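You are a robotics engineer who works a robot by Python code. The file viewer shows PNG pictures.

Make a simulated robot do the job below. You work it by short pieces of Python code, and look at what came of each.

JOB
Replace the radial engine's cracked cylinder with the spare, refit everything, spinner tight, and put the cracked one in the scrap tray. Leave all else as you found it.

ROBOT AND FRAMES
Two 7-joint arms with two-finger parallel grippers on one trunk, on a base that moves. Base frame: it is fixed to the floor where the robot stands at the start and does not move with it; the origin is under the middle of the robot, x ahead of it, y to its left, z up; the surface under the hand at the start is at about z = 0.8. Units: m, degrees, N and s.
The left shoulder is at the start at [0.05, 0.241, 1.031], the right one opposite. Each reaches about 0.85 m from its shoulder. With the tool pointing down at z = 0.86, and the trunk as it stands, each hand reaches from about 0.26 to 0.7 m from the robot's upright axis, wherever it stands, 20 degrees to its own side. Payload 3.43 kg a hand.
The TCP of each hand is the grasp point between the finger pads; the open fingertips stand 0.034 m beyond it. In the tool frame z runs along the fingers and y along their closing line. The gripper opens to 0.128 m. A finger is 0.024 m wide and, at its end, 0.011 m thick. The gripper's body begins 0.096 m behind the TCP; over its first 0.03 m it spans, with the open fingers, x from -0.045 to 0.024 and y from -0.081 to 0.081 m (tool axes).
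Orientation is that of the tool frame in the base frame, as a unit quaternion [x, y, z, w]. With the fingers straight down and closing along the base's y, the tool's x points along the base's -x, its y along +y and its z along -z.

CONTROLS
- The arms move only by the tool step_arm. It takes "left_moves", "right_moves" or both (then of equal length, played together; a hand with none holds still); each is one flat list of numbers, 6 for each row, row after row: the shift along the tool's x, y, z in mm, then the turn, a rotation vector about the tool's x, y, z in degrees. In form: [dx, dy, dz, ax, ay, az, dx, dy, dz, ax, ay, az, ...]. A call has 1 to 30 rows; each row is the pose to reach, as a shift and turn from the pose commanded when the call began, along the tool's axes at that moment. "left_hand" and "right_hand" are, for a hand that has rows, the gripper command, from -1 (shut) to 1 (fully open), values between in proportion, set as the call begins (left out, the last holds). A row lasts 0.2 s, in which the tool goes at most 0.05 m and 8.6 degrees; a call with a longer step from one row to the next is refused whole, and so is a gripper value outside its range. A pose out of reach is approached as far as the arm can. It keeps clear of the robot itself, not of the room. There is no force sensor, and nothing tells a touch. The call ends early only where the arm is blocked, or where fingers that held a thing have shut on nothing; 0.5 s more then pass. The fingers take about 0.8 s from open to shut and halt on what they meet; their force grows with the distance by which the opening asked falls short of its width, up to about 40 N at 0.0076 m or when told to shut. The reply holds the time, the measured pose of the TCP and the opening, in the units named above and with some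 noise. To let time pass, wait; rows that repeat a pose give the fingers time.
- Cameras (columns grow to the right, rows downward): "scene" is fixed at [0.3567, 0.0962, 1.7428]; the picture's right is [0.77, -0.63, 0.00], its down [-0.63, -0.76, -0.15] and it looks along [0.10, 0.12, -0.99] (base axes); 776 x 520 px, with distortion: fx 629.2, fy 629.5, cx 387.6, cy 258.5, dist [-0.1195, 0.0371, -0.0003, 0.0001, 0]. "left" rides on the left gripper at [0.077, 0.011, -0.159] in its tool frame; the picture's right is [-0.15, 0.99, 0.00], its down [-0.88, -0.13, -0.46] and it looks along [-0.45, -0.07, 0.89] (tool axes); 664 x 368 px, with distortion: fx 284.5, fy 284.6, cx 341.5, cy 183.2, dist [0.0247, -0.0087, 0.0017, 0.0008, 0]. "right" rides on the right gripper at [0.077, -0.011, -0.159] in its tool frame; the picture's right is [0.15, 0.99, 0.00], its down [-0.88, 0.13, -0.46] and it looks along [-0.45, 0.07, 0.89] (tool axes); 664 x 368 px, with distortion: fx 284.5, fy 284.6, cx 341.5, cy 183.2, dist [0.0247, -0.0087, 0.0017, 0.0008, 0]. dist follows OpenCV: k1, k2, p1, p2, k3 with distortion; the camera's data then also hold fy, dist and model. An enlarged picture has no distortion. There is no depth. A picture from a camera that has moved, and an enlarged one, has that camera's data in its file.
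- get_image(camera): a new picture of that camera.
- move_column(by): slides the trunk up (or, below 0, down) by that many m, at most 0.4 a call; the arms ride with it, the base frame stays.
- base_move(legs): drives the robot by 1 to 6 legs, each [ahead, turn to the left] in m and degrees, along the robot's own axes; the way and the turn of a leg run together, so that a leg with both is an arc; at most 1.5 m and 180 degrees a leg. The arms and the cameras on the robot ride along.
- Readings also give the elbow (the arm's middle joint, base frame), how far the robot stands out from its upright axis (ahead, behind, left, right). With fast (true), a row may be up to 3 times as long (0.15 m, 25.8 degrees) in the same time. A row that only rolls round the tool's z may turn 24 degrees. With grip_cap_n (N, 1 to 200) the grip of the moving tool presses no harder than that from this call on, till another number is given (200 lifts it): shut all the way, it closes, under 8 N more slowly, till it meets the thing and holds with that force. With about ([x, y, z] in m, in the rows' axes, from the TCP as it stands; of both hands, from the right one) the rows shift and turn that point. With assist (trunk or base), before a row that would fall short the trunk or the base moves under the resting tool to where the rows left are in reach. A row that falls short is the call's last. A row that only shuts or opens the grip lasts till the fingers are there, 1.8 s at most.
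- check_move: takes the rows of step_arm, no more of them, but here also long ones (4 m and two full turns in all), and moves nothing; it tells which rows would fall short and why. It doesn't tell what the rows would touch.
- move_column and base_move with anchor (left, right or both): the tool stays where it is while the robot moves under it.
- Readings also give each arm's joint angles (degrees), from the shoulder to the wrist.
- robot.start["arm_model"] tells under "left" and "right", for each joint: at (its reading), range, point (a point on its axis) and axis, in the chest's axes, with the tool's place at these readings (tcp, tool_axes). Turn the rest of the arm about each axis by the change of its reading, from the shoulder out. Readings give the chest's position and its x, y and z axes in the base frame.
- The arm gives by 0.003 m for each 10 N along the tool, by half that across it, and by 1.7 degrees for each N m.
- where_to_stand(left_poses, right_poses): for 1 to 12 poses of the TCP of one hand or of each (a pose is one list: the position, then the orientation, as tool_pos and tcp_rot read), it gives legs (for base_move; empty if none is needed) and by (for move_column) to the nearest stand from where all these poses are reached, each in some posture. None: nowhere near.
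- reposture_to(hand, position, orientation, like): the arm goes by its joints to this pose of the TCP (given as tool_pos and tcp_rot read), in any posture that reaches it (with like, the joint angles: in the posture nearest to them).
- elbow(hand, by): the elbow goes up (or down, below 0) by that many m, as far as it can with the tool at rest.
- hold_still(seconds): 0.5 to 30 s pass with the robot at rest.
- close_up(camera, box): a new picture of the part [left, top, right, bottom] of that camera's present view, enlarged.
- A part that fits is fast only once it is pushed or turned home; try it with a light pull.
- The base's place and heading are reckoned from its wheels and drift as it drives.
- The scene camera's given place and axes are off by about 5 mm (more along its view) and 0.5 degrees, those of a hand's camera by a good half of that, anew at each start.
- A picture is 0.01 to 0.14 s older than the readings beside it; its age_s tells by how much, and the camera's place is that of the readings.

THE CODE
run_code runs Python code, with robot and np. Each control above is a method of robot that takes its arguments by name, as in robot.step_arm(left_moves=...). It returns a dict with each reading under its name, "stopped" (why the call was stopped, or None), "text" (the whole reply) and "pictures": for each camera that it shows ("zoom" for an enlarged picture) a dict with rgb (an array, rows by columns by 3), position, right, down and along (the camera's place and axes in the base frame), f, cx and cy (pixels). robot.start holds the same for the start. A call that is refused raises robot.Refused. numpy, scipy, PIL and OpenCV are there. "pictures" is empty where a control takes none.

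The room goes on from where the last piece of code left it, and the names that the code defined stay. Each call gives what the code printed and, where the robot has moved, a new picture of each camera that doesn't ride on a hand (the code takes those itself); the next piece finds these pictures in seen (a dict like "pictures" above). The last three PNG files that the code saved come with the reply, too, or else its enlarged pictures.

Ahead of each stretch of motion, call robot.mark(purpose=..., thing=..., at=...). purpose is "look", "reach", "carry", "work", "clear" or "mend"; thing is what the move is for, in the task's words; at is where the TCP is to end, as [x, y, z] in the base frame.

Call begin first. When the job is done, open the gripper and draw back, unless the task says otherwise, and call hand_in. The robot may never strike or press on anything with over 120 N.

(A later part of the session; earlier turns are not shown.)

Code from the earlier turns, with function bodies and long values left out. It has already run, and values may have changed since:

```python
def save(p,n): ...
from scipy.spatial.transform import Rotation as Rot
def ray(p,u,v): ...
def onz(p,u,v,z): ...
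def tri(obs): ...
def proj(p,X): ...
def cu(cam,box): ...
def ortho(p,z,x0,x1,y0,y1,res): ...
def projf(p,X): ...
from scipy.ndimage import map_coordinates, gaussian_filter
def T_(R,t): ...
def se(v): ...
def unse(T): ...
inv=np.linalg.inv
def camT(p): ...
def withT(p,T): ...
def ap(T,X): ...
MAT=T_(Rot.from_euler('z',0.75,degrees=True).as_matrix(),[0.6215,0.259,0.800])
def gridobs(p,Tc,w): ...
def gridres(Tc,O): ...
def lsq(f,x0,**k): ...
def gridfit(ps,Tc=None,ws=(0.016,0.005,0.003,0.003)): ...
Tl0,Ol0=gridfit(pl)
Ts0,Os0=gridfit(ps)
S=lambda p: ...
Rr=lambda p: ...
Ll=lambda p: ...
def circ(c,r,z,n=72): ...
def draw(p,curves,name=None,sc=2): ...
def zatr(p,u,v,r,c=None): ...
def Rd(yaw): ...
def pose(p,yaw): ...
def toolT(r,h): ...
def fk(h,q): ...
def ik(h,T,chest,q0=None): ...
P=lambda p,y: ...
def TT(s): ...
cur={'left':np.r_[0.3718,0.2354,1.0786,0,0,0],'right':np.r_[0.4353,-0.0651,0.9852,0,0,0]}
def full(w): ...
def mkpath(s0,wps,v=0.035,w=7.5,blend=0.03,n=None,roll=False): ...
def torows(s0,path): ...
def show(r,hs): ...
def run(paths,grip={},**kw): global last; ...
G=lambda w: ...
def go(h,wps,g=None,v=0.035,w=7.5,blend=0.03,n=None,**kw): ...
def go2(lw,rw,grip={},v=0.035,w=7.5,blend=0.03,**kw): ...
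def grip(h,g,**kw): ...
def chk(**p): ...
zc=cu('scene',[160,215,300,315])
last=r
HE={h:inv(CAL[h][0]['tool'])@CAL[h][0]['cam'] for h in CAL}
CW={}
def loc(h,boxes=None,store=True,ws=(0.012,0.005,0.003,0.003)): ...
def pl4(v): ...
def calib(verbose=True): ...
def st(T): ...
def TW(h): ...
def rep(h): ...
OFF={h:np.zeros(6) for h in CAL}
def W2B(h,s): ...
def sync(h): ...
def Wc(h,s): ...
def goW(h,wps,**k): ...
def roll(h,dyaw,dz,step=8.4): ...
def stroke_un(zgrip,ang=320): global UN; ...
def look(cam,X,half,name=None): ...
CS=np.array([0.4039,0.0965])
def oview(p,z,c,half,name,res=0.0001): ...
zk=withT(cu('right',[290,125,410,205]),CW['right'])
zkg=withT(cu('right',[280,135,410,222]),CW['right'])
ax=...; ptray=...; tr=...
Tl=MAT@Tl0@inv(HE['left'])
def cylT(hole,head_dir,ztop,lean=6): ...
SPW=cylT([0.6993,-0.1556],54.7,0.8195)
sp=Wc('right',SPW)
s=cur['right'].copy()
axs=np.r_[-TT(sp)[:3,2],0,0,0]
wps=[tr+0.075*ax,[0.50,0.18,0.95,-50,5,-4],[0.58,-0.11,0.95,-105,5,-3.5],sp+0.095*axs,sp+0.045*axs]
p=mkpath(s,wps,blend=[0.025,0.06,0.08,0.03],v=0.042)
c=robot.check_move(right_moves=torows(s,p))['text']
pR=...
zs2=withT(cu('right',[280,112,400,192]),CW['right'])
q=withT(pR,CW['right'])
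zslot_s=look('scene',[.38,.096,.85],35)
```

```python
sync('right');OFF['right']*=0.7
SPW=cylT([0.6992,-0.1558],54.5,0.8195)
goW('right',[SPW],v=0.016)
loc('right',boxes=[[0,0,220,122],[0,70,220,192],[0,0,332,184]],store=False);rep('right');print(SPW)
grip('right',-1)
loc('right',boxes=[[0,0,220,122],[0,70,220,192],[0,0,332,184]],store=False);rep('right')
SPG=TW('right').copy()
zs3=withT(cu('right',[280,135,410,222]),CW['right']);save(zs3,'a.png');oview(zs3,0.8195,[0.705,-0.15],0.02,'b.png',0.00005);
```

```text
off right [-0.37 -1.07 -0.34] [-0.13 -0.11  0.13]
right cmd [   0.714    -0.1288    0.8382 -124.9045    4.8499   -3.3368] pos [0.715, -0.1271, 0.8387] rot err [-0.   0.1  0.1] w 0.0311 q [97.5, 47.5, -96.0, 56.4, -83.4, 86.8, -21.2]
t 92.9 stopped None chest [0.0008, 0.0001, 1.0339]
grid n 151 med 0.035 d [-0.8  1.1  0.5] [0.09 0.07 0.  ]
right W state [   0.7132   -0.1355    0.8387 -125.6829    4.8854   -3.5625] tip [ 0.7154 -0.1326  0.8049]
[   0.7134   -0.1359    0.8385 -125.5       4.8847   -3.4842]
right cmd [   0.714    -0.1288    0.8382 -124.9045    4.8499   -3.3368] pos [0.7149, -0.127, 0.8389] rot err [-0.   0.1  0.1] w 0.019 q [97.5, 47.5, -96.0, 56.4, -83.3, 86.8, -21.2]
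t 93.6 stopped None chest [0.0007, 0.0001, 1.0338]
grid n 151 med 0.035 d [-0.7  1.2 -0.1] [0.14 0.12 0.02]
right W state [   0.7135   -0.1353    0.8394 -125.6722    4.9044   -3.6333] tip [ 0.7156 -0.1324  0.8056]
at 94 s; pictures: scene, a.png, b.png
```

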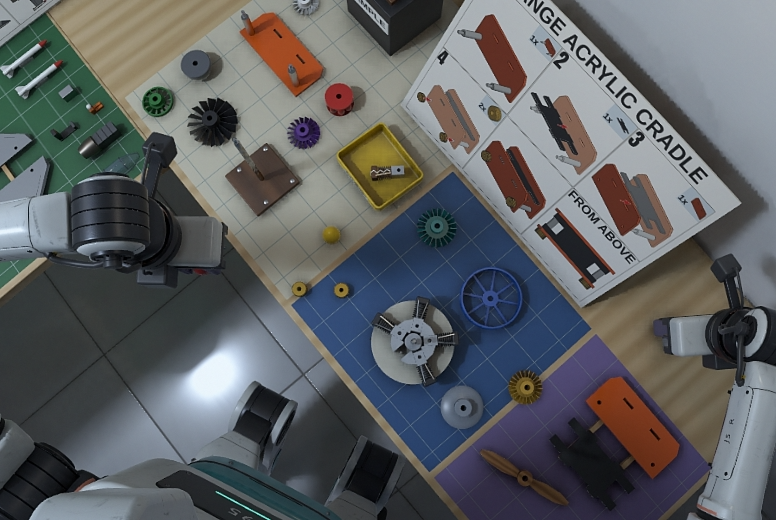

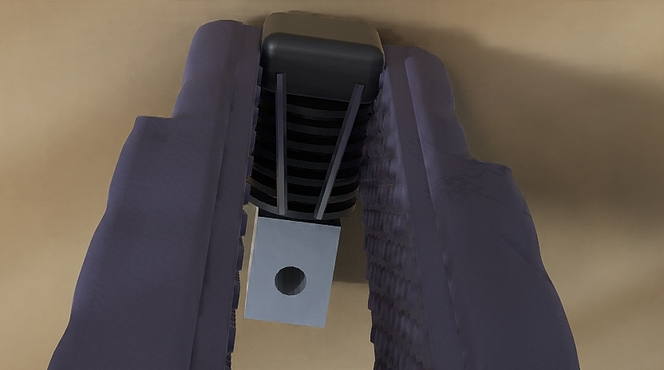

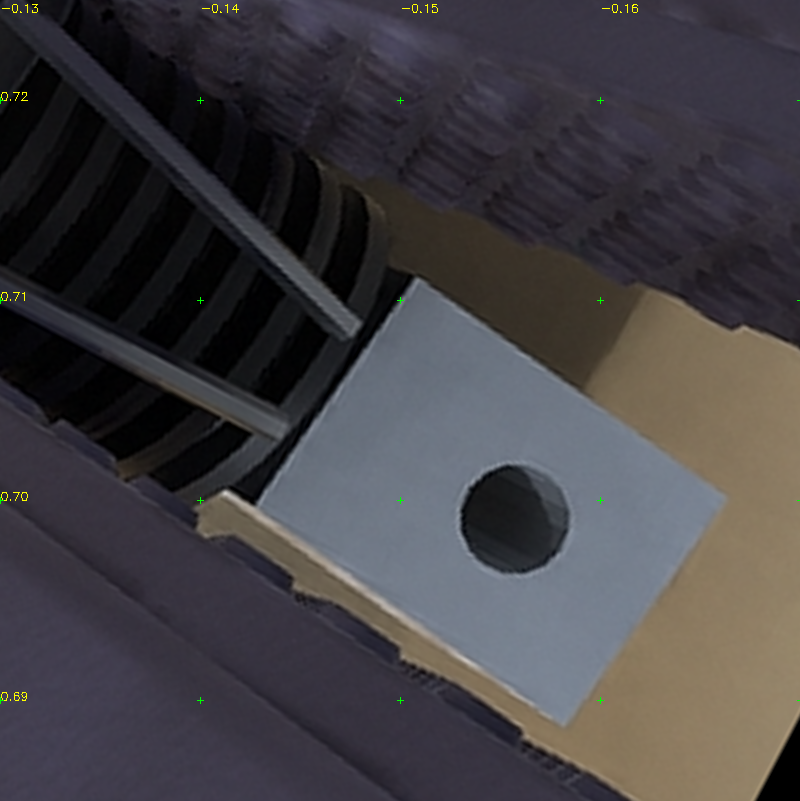

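```python
Rz=lambda a:Rot.from_euler('z',a,degrees=True).as_matrix()
OT=inv(SPG)@T_(Rz(54.7),[0.6991,-0.15575,0.8195])
print(onz(zkg,287,281,0.850),onz(zk,254,345,0.850))
PIN=np.array([0.3807,0.0961]);DIR=180.75
def cylW(z,dx=0,dy=0): return st(T_(Rz(DIR),[PIN[0]+dx,PIN[1]+dy,z])@inv(OT))
OFF['right']=np.r_[0.0003,-0.0004,0,-0.1,0,0]
hv=Wc('right',cylW(0.876));print(hv);s=cur['right'].copy()
wps=[s+0.10*axs,[0.55,-0.11,0.96,-75,4,1],np.r_[hv[:2],0.968,hv[3:]],hv+[0,0,0.012,0,0,0]]
p=np.vstack([mkpath(s,wps,blend=[0.035,0.08,0.025],v=0.04),mkpath(wps[-1],[hv],v=0.007)])
c=robot.check_move(right_moves=torows(s,p[:30]))['text'];print(len(p),c)
if c.startswith('every'):
    robot.mark(purpose='carry',thing='spare cylinder',at=Wc('right',cylW(0.85))[:3].tolist())
    run({'right':p});loc('right');rep('right')
    O=TW('right')@OT;print('obj',O[:3,3],Rot.from_matrix(O[:3,:3]).as_euler('ZYX',degrees=True))
    zs4=withT(cu('right',[280,135,410,222]),CW['right']);save(zs4,'a.png');loc('left',store=False);zl4=look('left',[.375,.096,.86],55,'b.png')
```

```text
[0.381 0.096 0.85 ] [0.3808 0.0963 0.85  ]
[ 0.3541  0.0988  0.8958  0.9645 -0.0218  6.1036]
26 every row is in reach
right cmd [ 0.3541  0.0988  0.8958  0.9645 -0.0218  6.1036] pos [0.3535, 0.0997, 0.8963] rot err [ 0.   0.1 -0.3] w 0.019 q [102.7, 26.8, -85.7, 108.3, -70.1, 94.0, -73.0]
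t 99.3 stopped None chest [-0.0006, -0.0002, 1.0327]
grid n 333 med 0.012 d [-0.4 -0.   0.1] [0.05 0.06 0.04]
right W state [0.3553 0.096  0.8963 0.5649 0.0721 6.2586] tip [0.3516 0.096  0.8625]
obj [0.3802 0.0965 0.8763] [-179.0649   -0.1543   -0.0432]
grid n 380 med 0.016 d [ 0.4 -0.1 -0.1] [-0.09  0.02 -0.22]
at 99 s; pictures: scene, a.png, b.png
```

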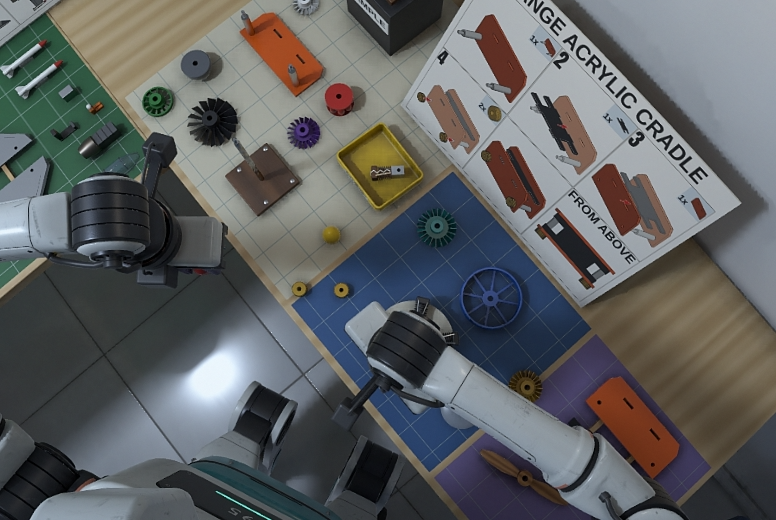

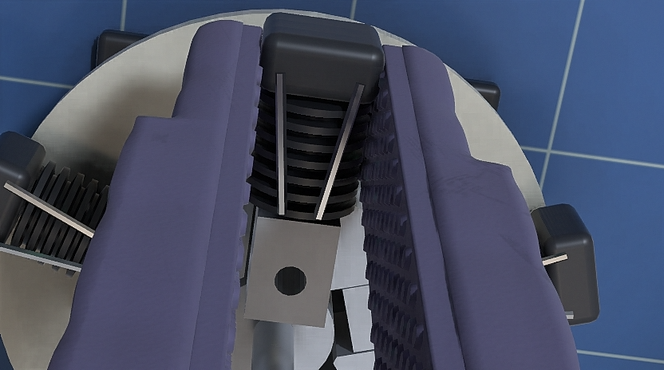

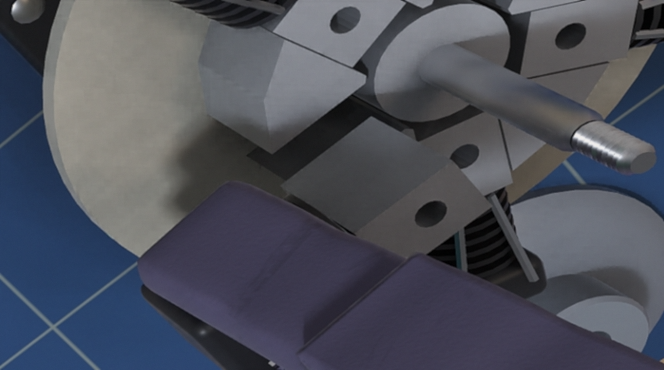

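```python
def obj():
    loc('right',store=False);O=TW('right')@OT;print('obj',(O[:3,3]*1000).round(2),'bottom',(ap(O,[0,0,-.02])*1000).round(2),Rot.from_matrix(O[:3,:3]).as_euler('ZYX',degrees=True));return O
def nudge(h,d,n=None,v=0.006,**k): return go(h,[cur[h]+full(d)*[1e-3,1e-3,1e-3,1,1,1]],v=v,n=n,**k)
def blk(O):
    r=np.array([[-8,-7],[-8,7],[11,7],[11,-7],[-8,-7]])*1e-3
    S_=T_(Rz(DIR),[0.3808,0.0961,0.85])
    return [ap(O,np.c_[r,np.zeros(5)]),ap(O,np.c_[r,np.full(5,-.02)]),ap(S_,[[-.0115,.00725,0],[.008,.00725,0]]),ap(S_,[[-.0115,-.00725,0],[.008,-.00725,0]])]
nudge('right',[0.6,-0.4,-4.5,-0.15],n=3);O=obj()
draw(withT(cu('right',[305,165,370,210]),CW['right']),blk(O),'a.png');loc('left',store=False);draw(look('left',[.378,.096,.857],45),blk(O),'b.png');
```

```text
right cmd [ 0.3547  0.0984  0.8913  0.8145 -0.0218  6.1036] pos [0.3549, 0.0993, 0.8914] rot err [ 0.   0.2 -0.4] w 0.019 q [102.2, 27.0, -86.1, 108.6, -70.6, 93.6, -73.2]
t 100.2 stopped None chest [-0.0006, -0.0002, 1.0327]
grid n 315 med 0.012 d [-0.3 -0.7 -0.2] [-0.01  0.05  0.03]
obj [381.02  95.98 871.47] bottom [380.95  95.99 851.47] [-179.0615   -0.2008   -0.0402]
grid n 380 med 0.017 d [ 0.3 -0.  -0.1] [-0.09  0.04 -0.22]
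at 100 s; pictures: scene, a.png, b.png
```

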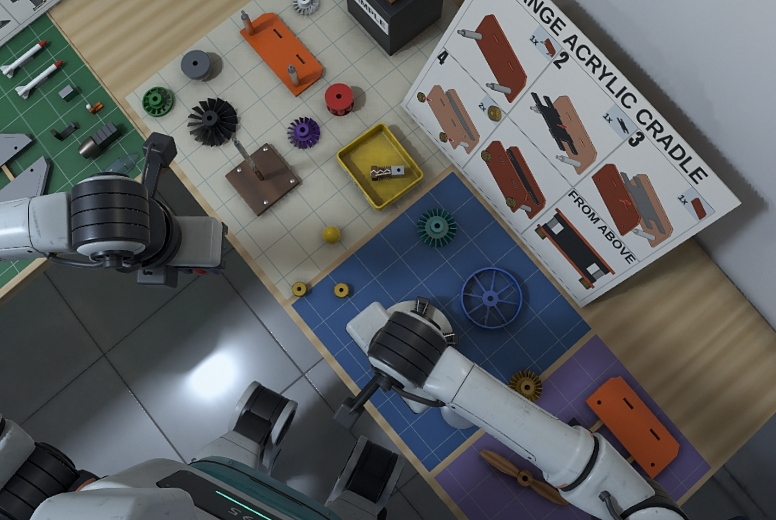

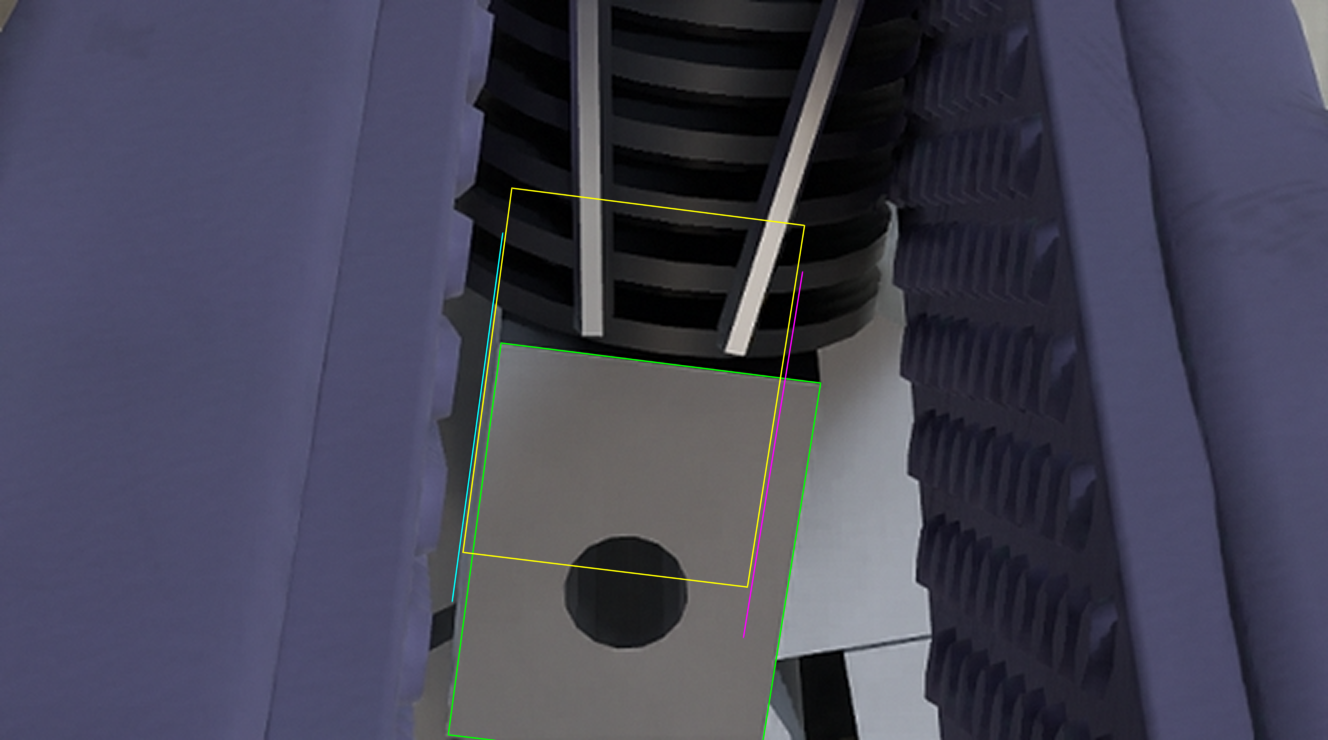

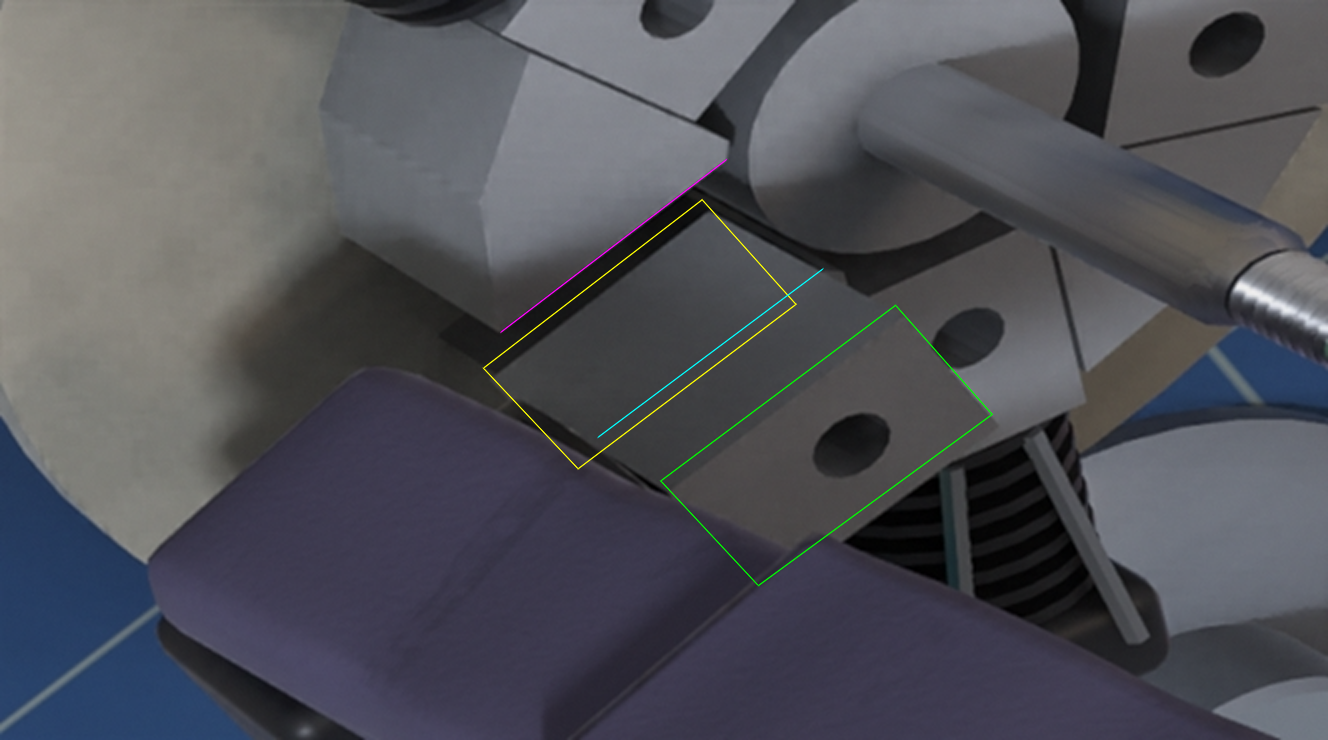

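```python
a=withT(cu('right',[305,165,370,210]),CW['right']);b=look('left',[.378,.096,.857],45)
X,e=tri([(a,312.7,295.7),(b,425.7,222.2)]);print(X,e)
o,dd=ray(a,312.7,295.7);O2=O.copy();O2[:3,3]=o+dd*((X-o)@dd);OT=inv(TW('right'))@O2;print(O2[:3,3]*1000)
nudge('right',[0.2,0.15,-6,-0.1],n=4);O=obj()
loc('left',store=False);draw(look('left',[.378,.096,.857],45),blk(O),'b.png');
```

```text
[0.3806 0.0958 0.8726] [0.1, 0.1]
[380.5337  95.8585 872.59  ]
right cmd [ 0.3549  0.0986  0.8853  0.7145 -0.0218  6.1036] pos [0.3536, 0.0984, 0.8895] rot err [ 0.  -0.1 -0.1] w 0.019 q [102.0, 27.1, -86.3, 108.9, -71.2, 93.2, -72.4]
t 101.2 stopped None chest [-0.0009, -0.0003, 1.0328]
grid n 316 med 0.013 d [0.1 0.3 1. ] [0.07 0.12 0.1 ]
obj [380.29  95.62 870.03] bottom [380.31  95.65 850.03] [-179.56      0.0496   -0.0852]
grid n 377 med 0.017 d [ 0.6  0.1 -0.1] [-0.02 -0.06 -0.26]
at 101 s; pictures: scene, b.png
```

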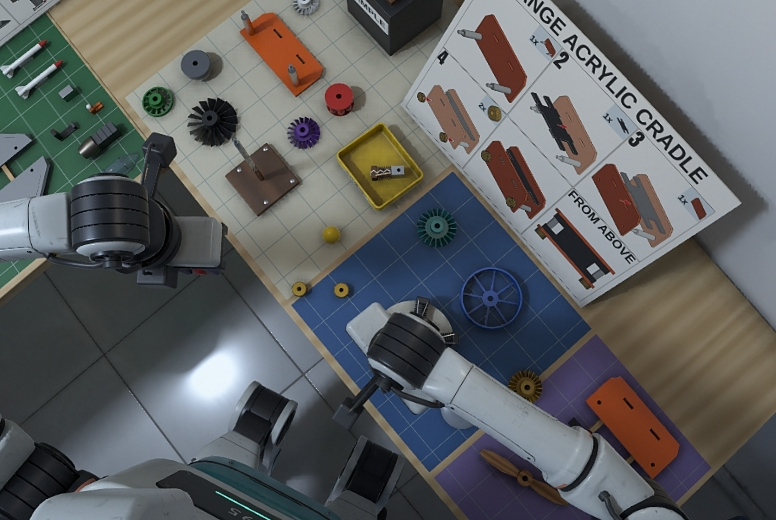

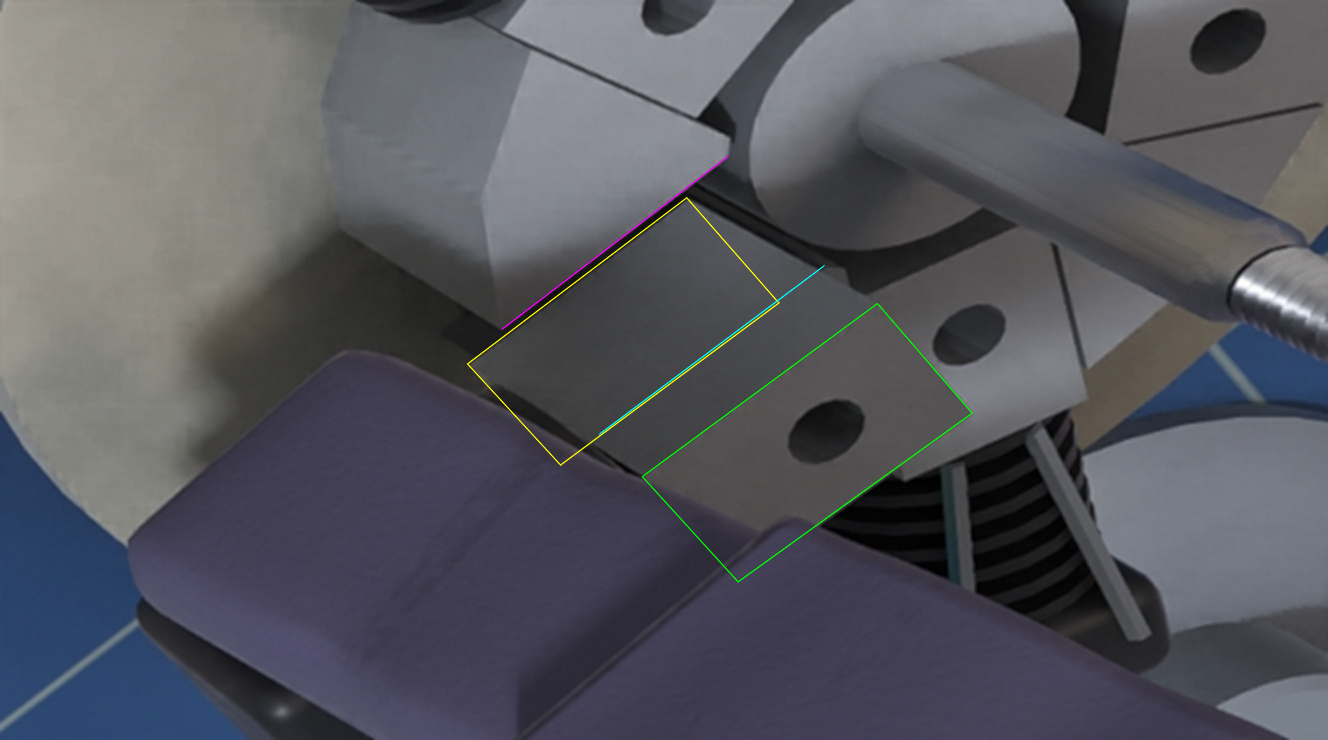

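```python
s=cur['right'].copy();mm=np.array([1e-3,1e-3,1e-3,1,1,1])
run({'right':np.array([s+mm*[0,0.1,2.2,0.1,0,0],s+mm*[0.1,0.5,2.4,0.15,0,0],s+mm*[0.1,0.9,2.2,0.15,0,0]])});O=obj()
loc('left',store=False);draw(look('left',[.378,.096,.857],45),blk(O),'b.png');
```

```text
right cmd [ 0.355   0.0995  0.8875  0.8645 -0.0218  6.1036] pos [0.3551, 0.1013, 0.8883] rot err [0.  0.2 0.2] w 0.019 q [101.8, 26.9, -86.3, 108.3, -71.0, 93.4, -72.8]
t 102.1 stopped None chest [-0.0006, -0.0003, 1.0326]
grid n 317 med 0.012 d [-1.3  0.1  0. ] [ 0.01  0.05 -0.01]
obj [381.64  96.72 869.55] bottom [381.56  96.71 849.55] [-179.6004   -0.2226    0.0111]
grid n 382 med 0.018 d [ 0.2 -0.1 -0.1] [-0.08  0.03 -0.22]
at 102 s; pictures: scene, b.png
```

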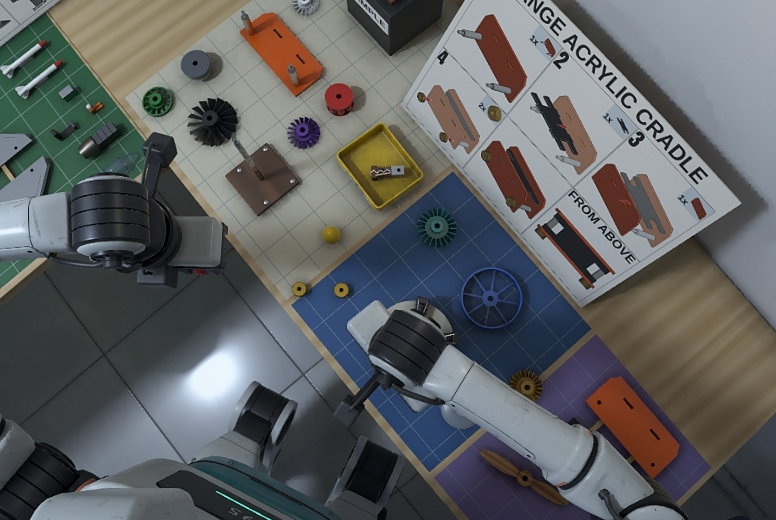

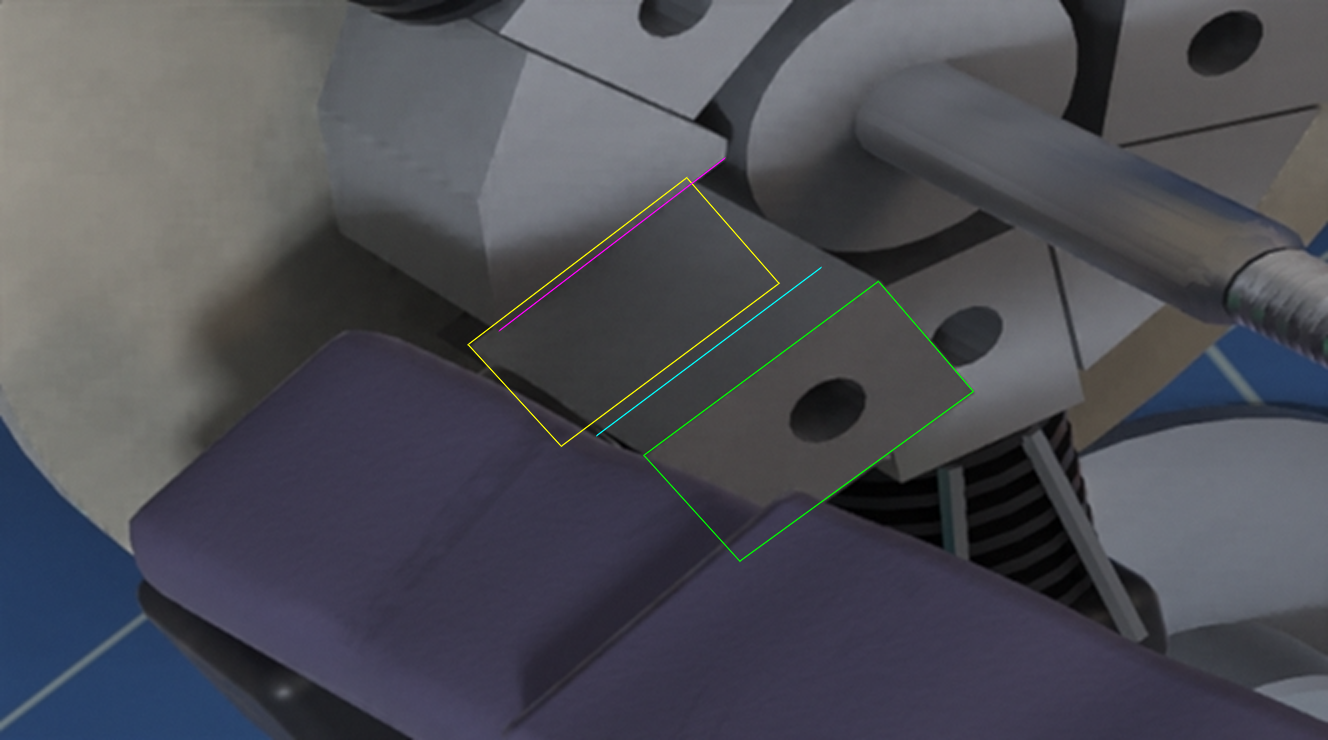

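```python
s=cur['right'].copy()
run({'right':np.array([s+mm*[-0.2,-0.25,-0.8,0,0,0],s+mm*[-0.5,-0.45,-2.5,0,0,0],s+mm*[-0.6,-0.5,-4.5,0,0,0]])});O=obj()
if O[2,3]<0.8675:
    nudge('right',[np.clip(380.8-O[0,3]*1000,-.6,.6),0,-9],v=0.004);O=obj()
loc('left',store=False);draw(look('left',[.378,.096,.857],45),blk(O),'b.png');
```

```text
right cmd [ 0.3544  0.099   0.883   0.8645 -0.0218  6.1036] pos [0.3546, 0.0994, 0.8835] rot err [0.  0.1 0.1] w 0.019 q [101.4, 27.2, -86.5, 109.1, -71.7, 92.8, -72.6]
t 103.2 stopped None chest [-0.0006, -0.0002, 1.0327]
grid n 316 med 0.012 d [-0.6 -0.2 -0.2] [0.02 0.16 0.06]
obj [380.61  95.96 864.85] bottom [380.56  96.   844.85] [-179.5081   -0.1269   -0.1181]
right cmd [ 0.3546  0.099   0.874   0.8645 -0.0218  6.1036] pos [0.3548, 0.1004, 0.8747] rot err [0.  0.1 0.1] w 0.019 q [100.4, 27.1, -87.2, 109.4, -72.8, 92.1, -72.5]
t 104.3 stopped None chest [-0.0005, -0.0002, 1.0327]
grid n 308 med 0.011 d [-0.9 -0.8  0.4] [0.06 0.08 0.07]
obj [380.46  96.31 855.3 ] bottom [380.4   96.33 835.3 ] [-179.5426   -0.1595   -0.037 ]
grid n 379 med 0.018 d [ 0.3 -0.1 -0.1] [-0.09  0.03 -0.22]
at 104 s; pictures: scene, b.png
```

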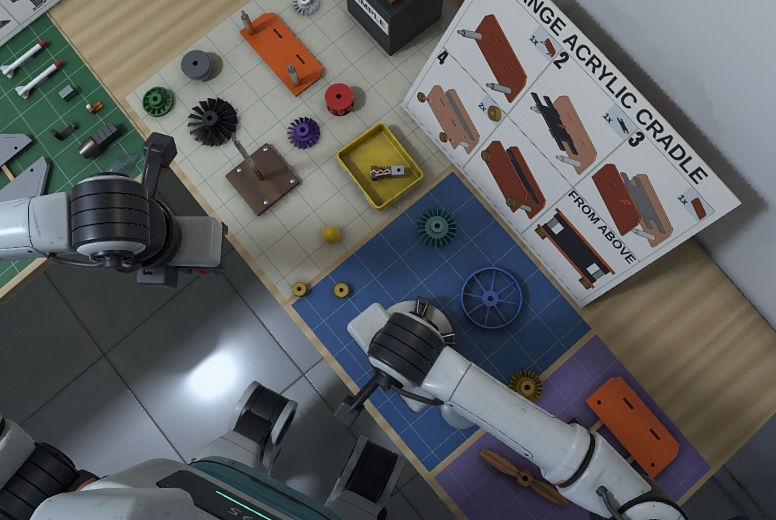

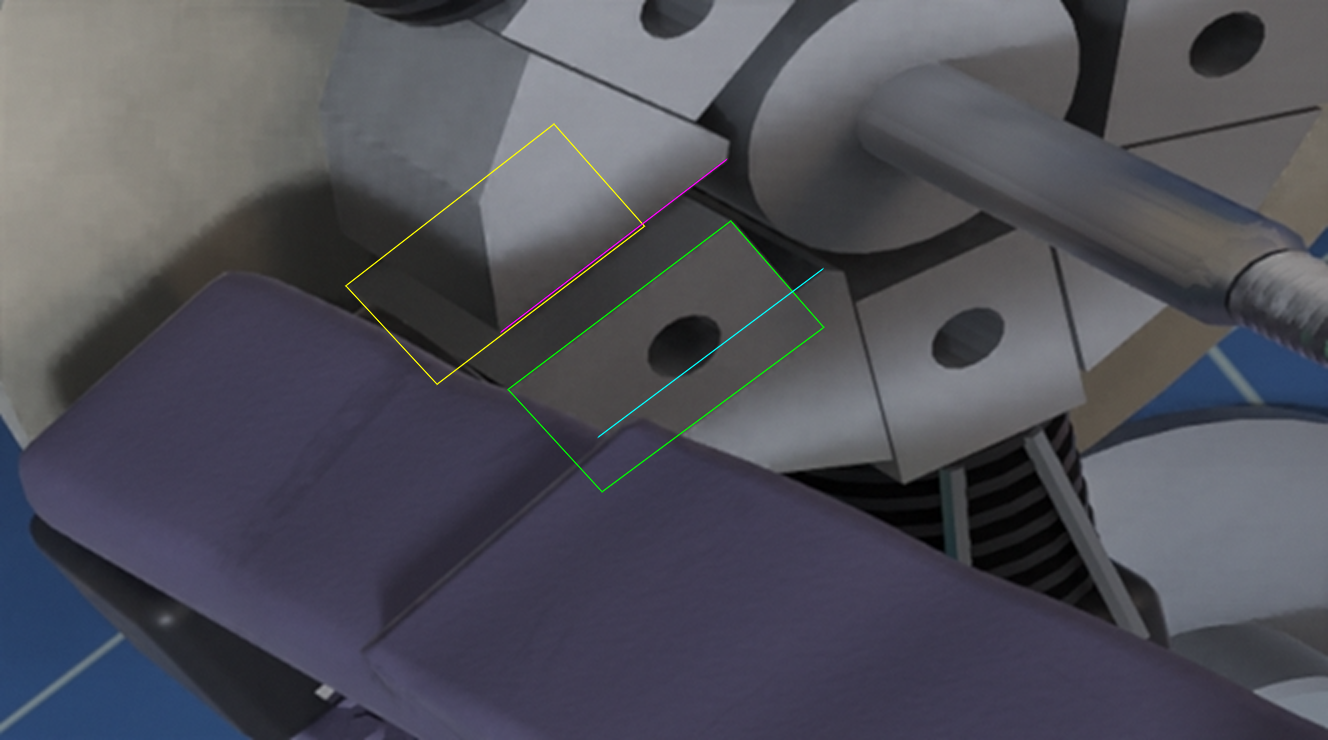

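```python
robot.mark(purpose='work',thing='spare cylinder',at=(cur['right'][:3]-[0,0,0.0055]).tolist())
nudge('right',[0.2,-0.1,-8],v=0.0035);O=obj()
loc('left',store=False);look('left',[.378,.096,.85],45,'b.png');save(cu('right',[280,135,410,222]),'a.png')
```

```text
right cmd [ 0.3548  0.0989  0.866   0.8645 -0.0218  6.1036] pos [0.3543, 0.1006, 0.8689] rot err [ 0.  -0.   0.2] w 0.019 q [99.9, 27.1, -87.6, 109.7, -73.6, 91.6, -72.3]
t 105.4 stopped None chest [-0.0009, -0.0003, 1.0328]
grid n 302 med 0.012 d [-0.9 -0.3  0.1] [0.02 0.13 0.02]
obj [380.43  96.64 850.01] bottom [380.42  96.66 830.01] [-179.6013   -0.0089   -0.0664]
grid n 371 med 0.017 d [ 0.6  0.1 -0.1] [-0.02 -0.06 -0.26]
at 105 s; pictures: scene, b.png, a.png
```

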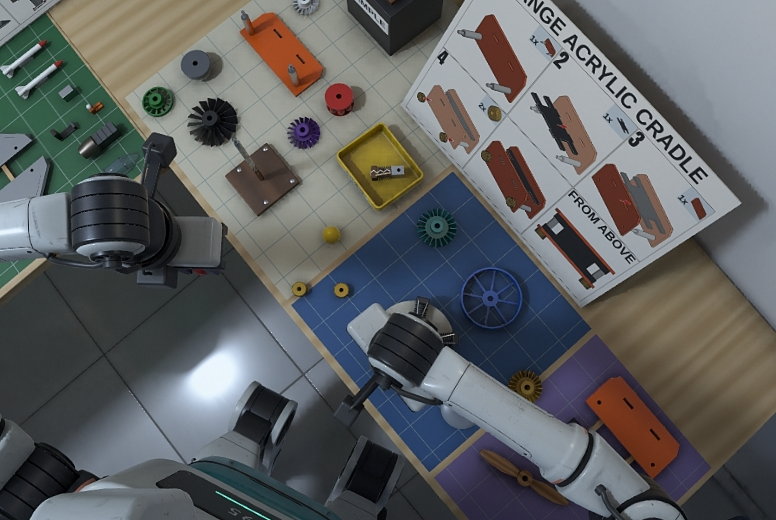

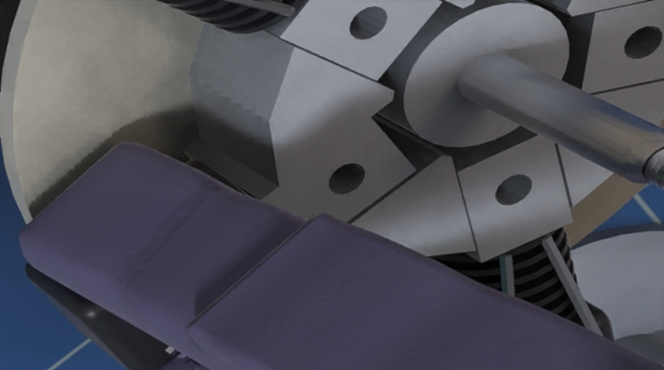

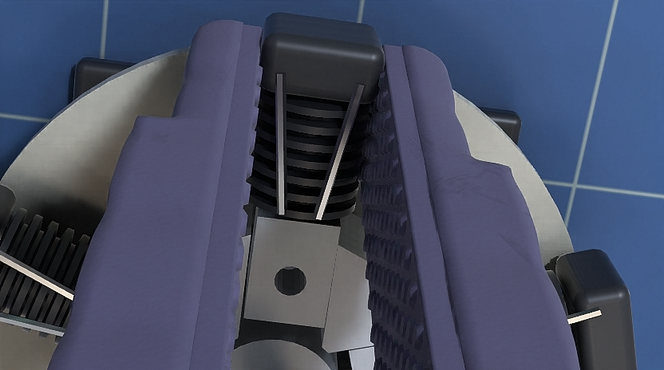

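```python
robot.mark(purpose='clear',thing='spare cylinder',at=(cur['right'][:3]+[0,0,0.06]).tolist())
s=cur['right'].copy()
run({'right':np.array([s+mm*[0,-0.2,1.5,0,0,0],s+mm*[0,-0.3,2.2,0,0,0],s+mm*[0,-0.3,2.5,0,0,0]])},{'right':G(0.042)})
if last['right_width']<0.035: print('still opening')
else:
    OFF['right']=np.r_[0.0003,-0.0008,-0.0005,-0.1,0,0.1]
    CD=np.r_[0.4004,-0.0231,0.8485,-40.2];t=Wc('right',CD);s=cur['right'].copy()
    robot.mark(purpose='reach',thing='engine front cover',at=t[:3].tolist())
    go('right',[s+[0,0,0.055,0,0,0],np.r_[t[:2],0.92,t[3:]],t],blend=0.028,v=0.03)
    loc('right');rep('right');sync('right')
    zc3=withT(cu('right',[290,120,410,200]),CW['right']);oview(zc3,0.8205,[0.40,-0.023],0.02,'a.png',0.00005)
    look('scene',[*CS,.85],60,'b.png');loc('left',store=False);look('left',[.385,.096,.85],70,'c.png')
```

```text
right cmd [ 0.3548  0.0986  0.8685  0.8645 -0.0218  6.1036] pos [0.3541, 0.1002, 0.8686] rot err [ 0.  -0.  -0.3] w 0.0417 q [99.8, 27.1, -87.5, 109.8, -73.6, 91.7, -72.7]
t 106.3 stopped None chest [-0.0006, -0.0002, 1.0326]
right cmd [  0.4002  -0.0198   0.8479 -39.6133   0.       0.1   ] pos [0.4005, -0.0192, 0.8485] rot err [ 0.   0.1 -0.6] w 0.0417 q [102.7, 51.2, -93.3, 125.5, -79.5, 90.7, -41.7]
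t 109.0 stopped None chest [-0.0006, -0.0002, 1.0326]
grid n 204 med 0.013 d [ 0.4 -0.4  0.8] [-0.05 -0.06  0.1 ]
right W state [  0.4012  -0.0232   0.8478 -39.8476   0.0457   0.1805] tip [ 0.4011 -0.0231  0.8138]
off right [-0.54 -0.75  0.16] [-0.45 -0.04 -0.08]
grid n 389 med 0.018 d [ 0.3 -0.  -0.1] [-0.09  0.03 -0.22]
at 109 s; pictures: scene, a.png, b.png, c.png
```

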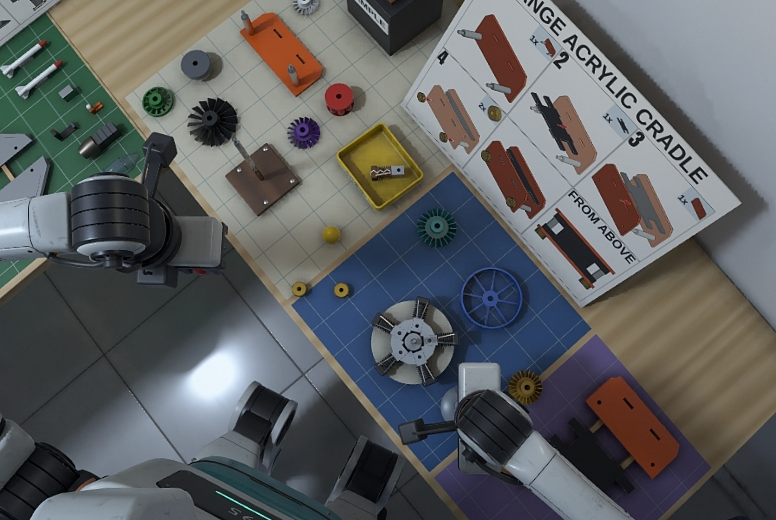

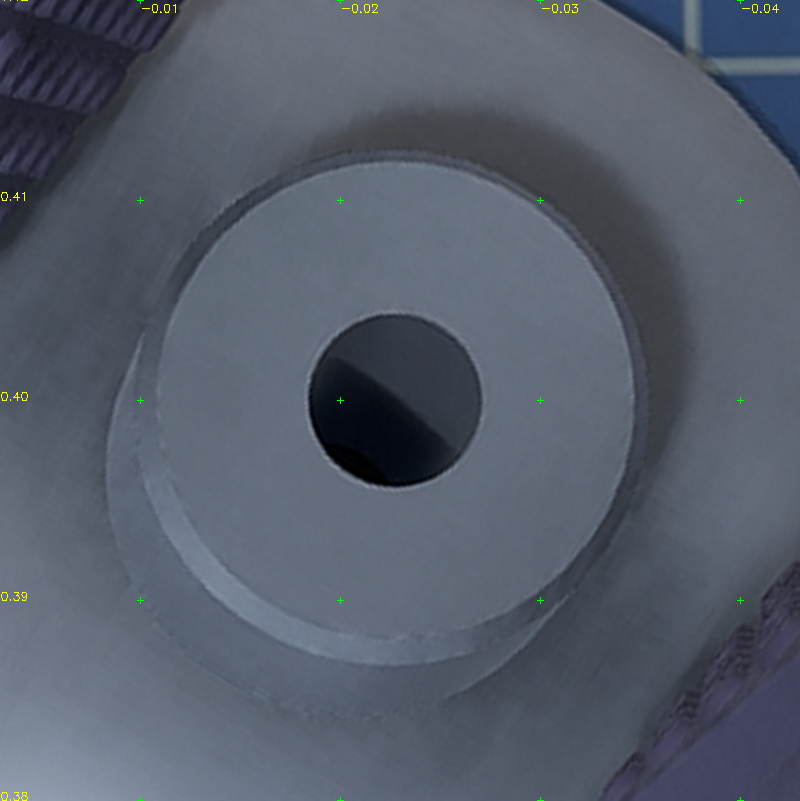

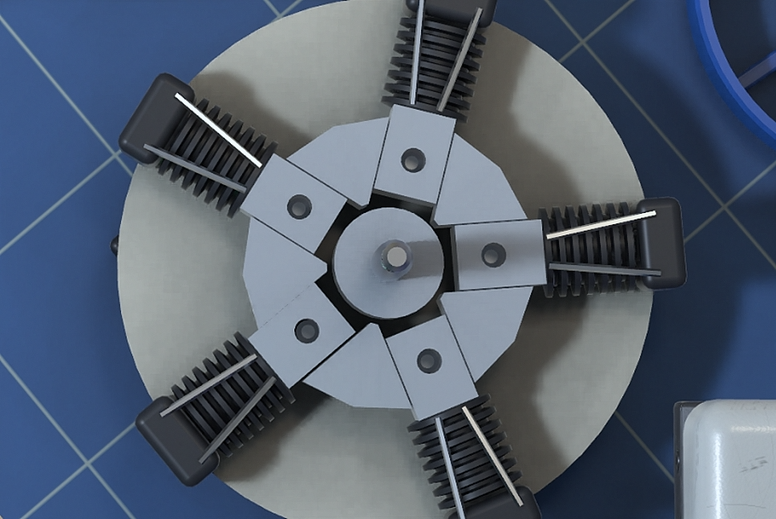

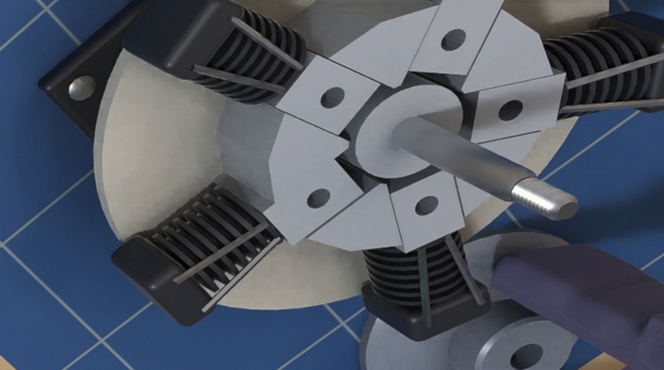

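```python
nudge('right',[-0.5,0.1,0],n=1,g=-1)
loc('right',store=False);rep('right');CG=TW('right').copy()
zc4=withT(cu('right',[290,120,410,200]),CW['right']);save(zc4,'a.png')
def holec(p,z,c,rad,half=0.012):
    res=0.00005;im=ortho(p,z,c[0]-half,c[0]+half,c[1]-half,c[1]+half,res).astype(float).mean(2);im=gaussian_filter(im,2)
    a=np.linspace(0,2*np.pi,90,endpoint=False);best=None;n=half/res
    for r in np.arange(rad-0.0002,rad+0.00021,0.0001)/res:
        I,J=np.meshgrid(np.arange(n-50,n+50),np.arange(n-50,n+50),indexing='ij')
        f=lambda rr:map_coordinates(im,[I[...,None]+rr*np.cos(a),J[...,None]+rr*np.sin(a)],order=1)
        sc=np.sqrt(abs(f(r+3)-f(r-3))).mean(2);k=np.unravel_index(sc.argmax(),sc.shape)
        if best is None or sc[k]>best[0]: best=(sc[k],I[k],J[k],r)
    X=np.array([c[0]+half-best[1]*res,c[1]+half-best[2]*res,z]);print('hole',X,'r',best[3]*res,'score',best[0]);return X
X=holec(zc4,0.820,[0.40,-0.023],0.00435)
OT=inv(CG)@T_(np.eye(3),X)
OFF['right']=np.r_[0.0003,-0.0007,0,-0.2,0,0]
onsh=lambda z:st(T_(np.eye(3),[*CS,z])@inv(OT))
hv=Wc('right',onsh(0.921));print(hv);s=cur['right'].copy()
robot.mark(purpose='carry',thing='engine front cover',at=Wc('right',onsh(0.87))[:3].tolist())
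wps=[np.r_[s[:2],0.968,s[3:]],np.r_[hv[:2],0.972,hv[3:]],hv]
go('right',wps,blend=[0.04,0.012],v=0.03);O=obj()
save(cu('right',[290,120,410,200]),'b.png');loc('left',store=False);look('left',[*CS,.885],95,'c.png');
```

```text
right cmd [  0.3997  -0.0197   0.8479 -39.6133   0.       0.1   ] pos [0.4013, -0.0181, 0.8482] rot err [ 0.   0.1 -0.2] w 0.0248 q [102.7, 51.2, -93.3, 125.6, -79.5, 90.7, -41.1]
t 110.1 stopped None chest [-0.0006, -0.0002, 1.0325]
grid n 227 med 0.012 d [-1.3 -1.   0.3] [-0.04 -0.04  0.13]
right W state [  0.4006  -0.023    0.8477 -40.2231   0.0778   0.1646] tip [ 0.4005 -0.023   0.8137]
hole [ 0.3998 -0.0226  0.82  ] r 0.004350000000000001 score 6.877623312461997
[  0.403    0.0994   0.9485 -39.7364   0.0758   0.1655]
right cmd [  0.403    0.0994   0.9485 -39.7364   0.0758   0.1655] pos [0.4033, 0.0984, 0.9509] rot err [-0.  -0.2 -0.3] w 0.0248 q [112.0, 26.9, -88.1, 100.5, -68.3, 97.7, -39.9]
t 112.6 stopped None chest [-0.0002, -0.0006, 1.0308]
grid n 494 med 0.021 d [ 0.1 -0.7  0.3] [ 0.13 -0.04  0.15]
obj [403.76  95.21 922.64] bottom [403.78  95.22 902.64] [-0.026  -0.0711  0.0207]
grid n 361 med 0.016 d [ 0.4  0.1 -0.2] [-0.07  0.03 -0.22]
at 113 s; pictures: scene, a.png, b.png, c.png
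```

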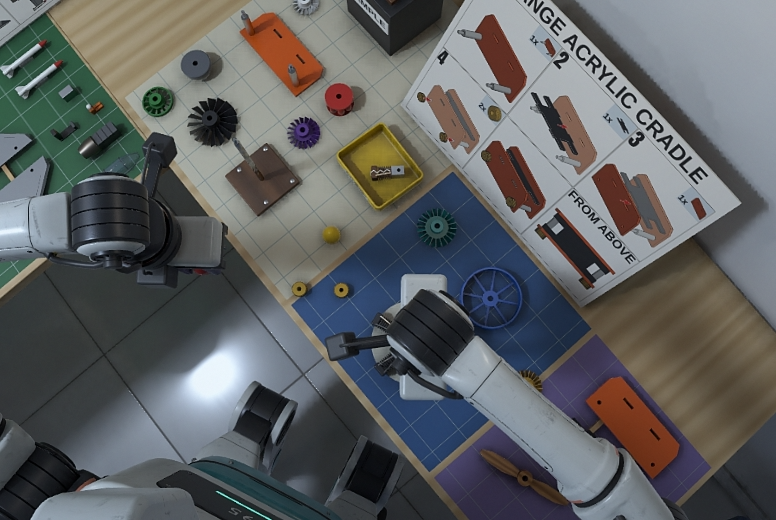

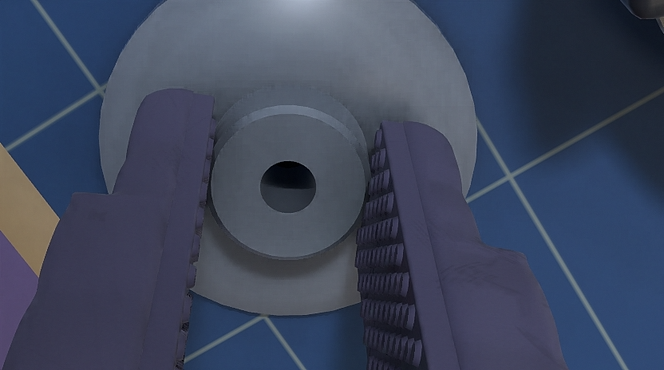

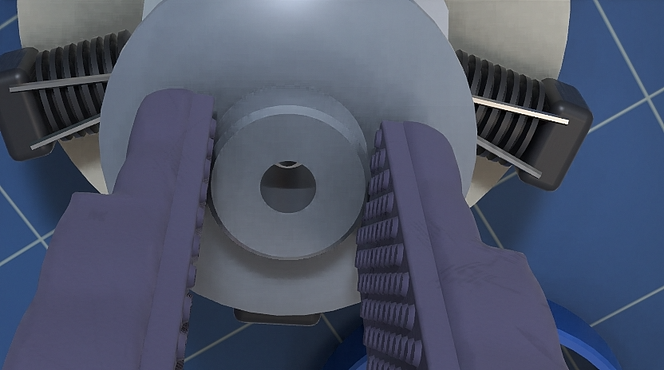

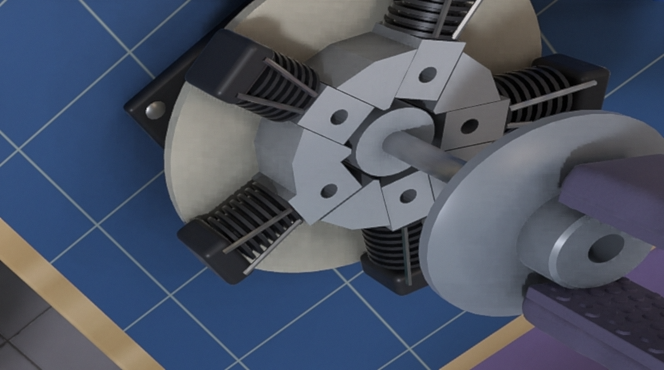

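```python
s=cur['right'].copy()
go('right',[s+mm*[0,1.0,-4,0,0,0],s+mm*[0,1.0,-15,0,0,0]],v=0.006,blend=0.002);O=obj()
if O[2,3]<0.909:
    e=np.clip((CS-O[:2,3])*1000,-1,1)*0.7;s=cur['right'].copy()
    go('right',[s+mm*[*e,-2,0,0,0],s+mm*[*e,-10,0,0,0]],v=0.005,blend=0.001);O=obj()
    if O[2,3]<0.8985:
        nudge('right',[0,0,-(O[2,3]-0.870)*1000-2.0],v=0.007);O=obj()
save(cu('right',[290,120,410,200]),'b.png');loc('left',store=False);look('left',[*CS,.865],70,'c.png');
```

```text
right cmd [  0.403    0.1004   0.9335 -39.7364   0.0758   0.1655] pos [0.4032, 0.102, 0.9339] rot err [-0.  -0.1 -0.3] w 0.0248 q [110.4, 27.0, -89.0, 101.6, -69.8, 96.2, -39.5]
t 113.9 stopped None chest [-0.0002, -0.0005, 1.0308]
grid n 473 med 0.02 d [-1.5  0.5  0. ] [ 0.02 -0.07  0.11]
obj [403.85  96.71 906.52] bottom [403.86  96.7  886.52] [-0.0029 -0.0336 -0.037 ]
right cmd [  0.4031   0.1003   0.9235 -39.7364   0.0758   0.1655] pos [0.402, 0.1004, 0.9224] rot err [ 0.1 -0.1 -0.3] w 0.0248 q [109.4, 27.0, -89.6, 102.3, -70.9, 95.3, -39.2]
t 115.0 stopped None chest [-0.0002, -0.0005, 1.0308]
grid n 466 med 0.018 d [ 1.2  0.6 -0.6] [-0.01 -0.13  0.12]
obj [403.85  97.18 895.71] bottom [403.85  97.11 875.71] [-0.0345  0.0063 -0.2013]
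right cmd [  0.4031   0.1003   0.8958 -39.7364   0.0758   0.1655] pos [0.4035, 0.1005, 0.8982] rot err [-0.  -0.1 -0.3] w 0.0248 q [106.9, 27.6, -91.0, 104.2, -73.7, 92.8, -38.5]
t 116.5 stopped None chest [-0.0004, -0.0006, 1.0309]
grid n 439 med 0.021 d [-0.1 -0.9  0.3] [ 0.02 -0.05  0.12]
obj [403.94  97.04 869.96] bottom [403.95  97.03 849.96] [ 0.0055 -0.0494 -0.0189]
grid n 369 med 0.016 d [ 0.6  0.1 -0.1] [-0.04 -0.06 -0.27]
at 117 s; pictures: scene, b.png, c.png
```

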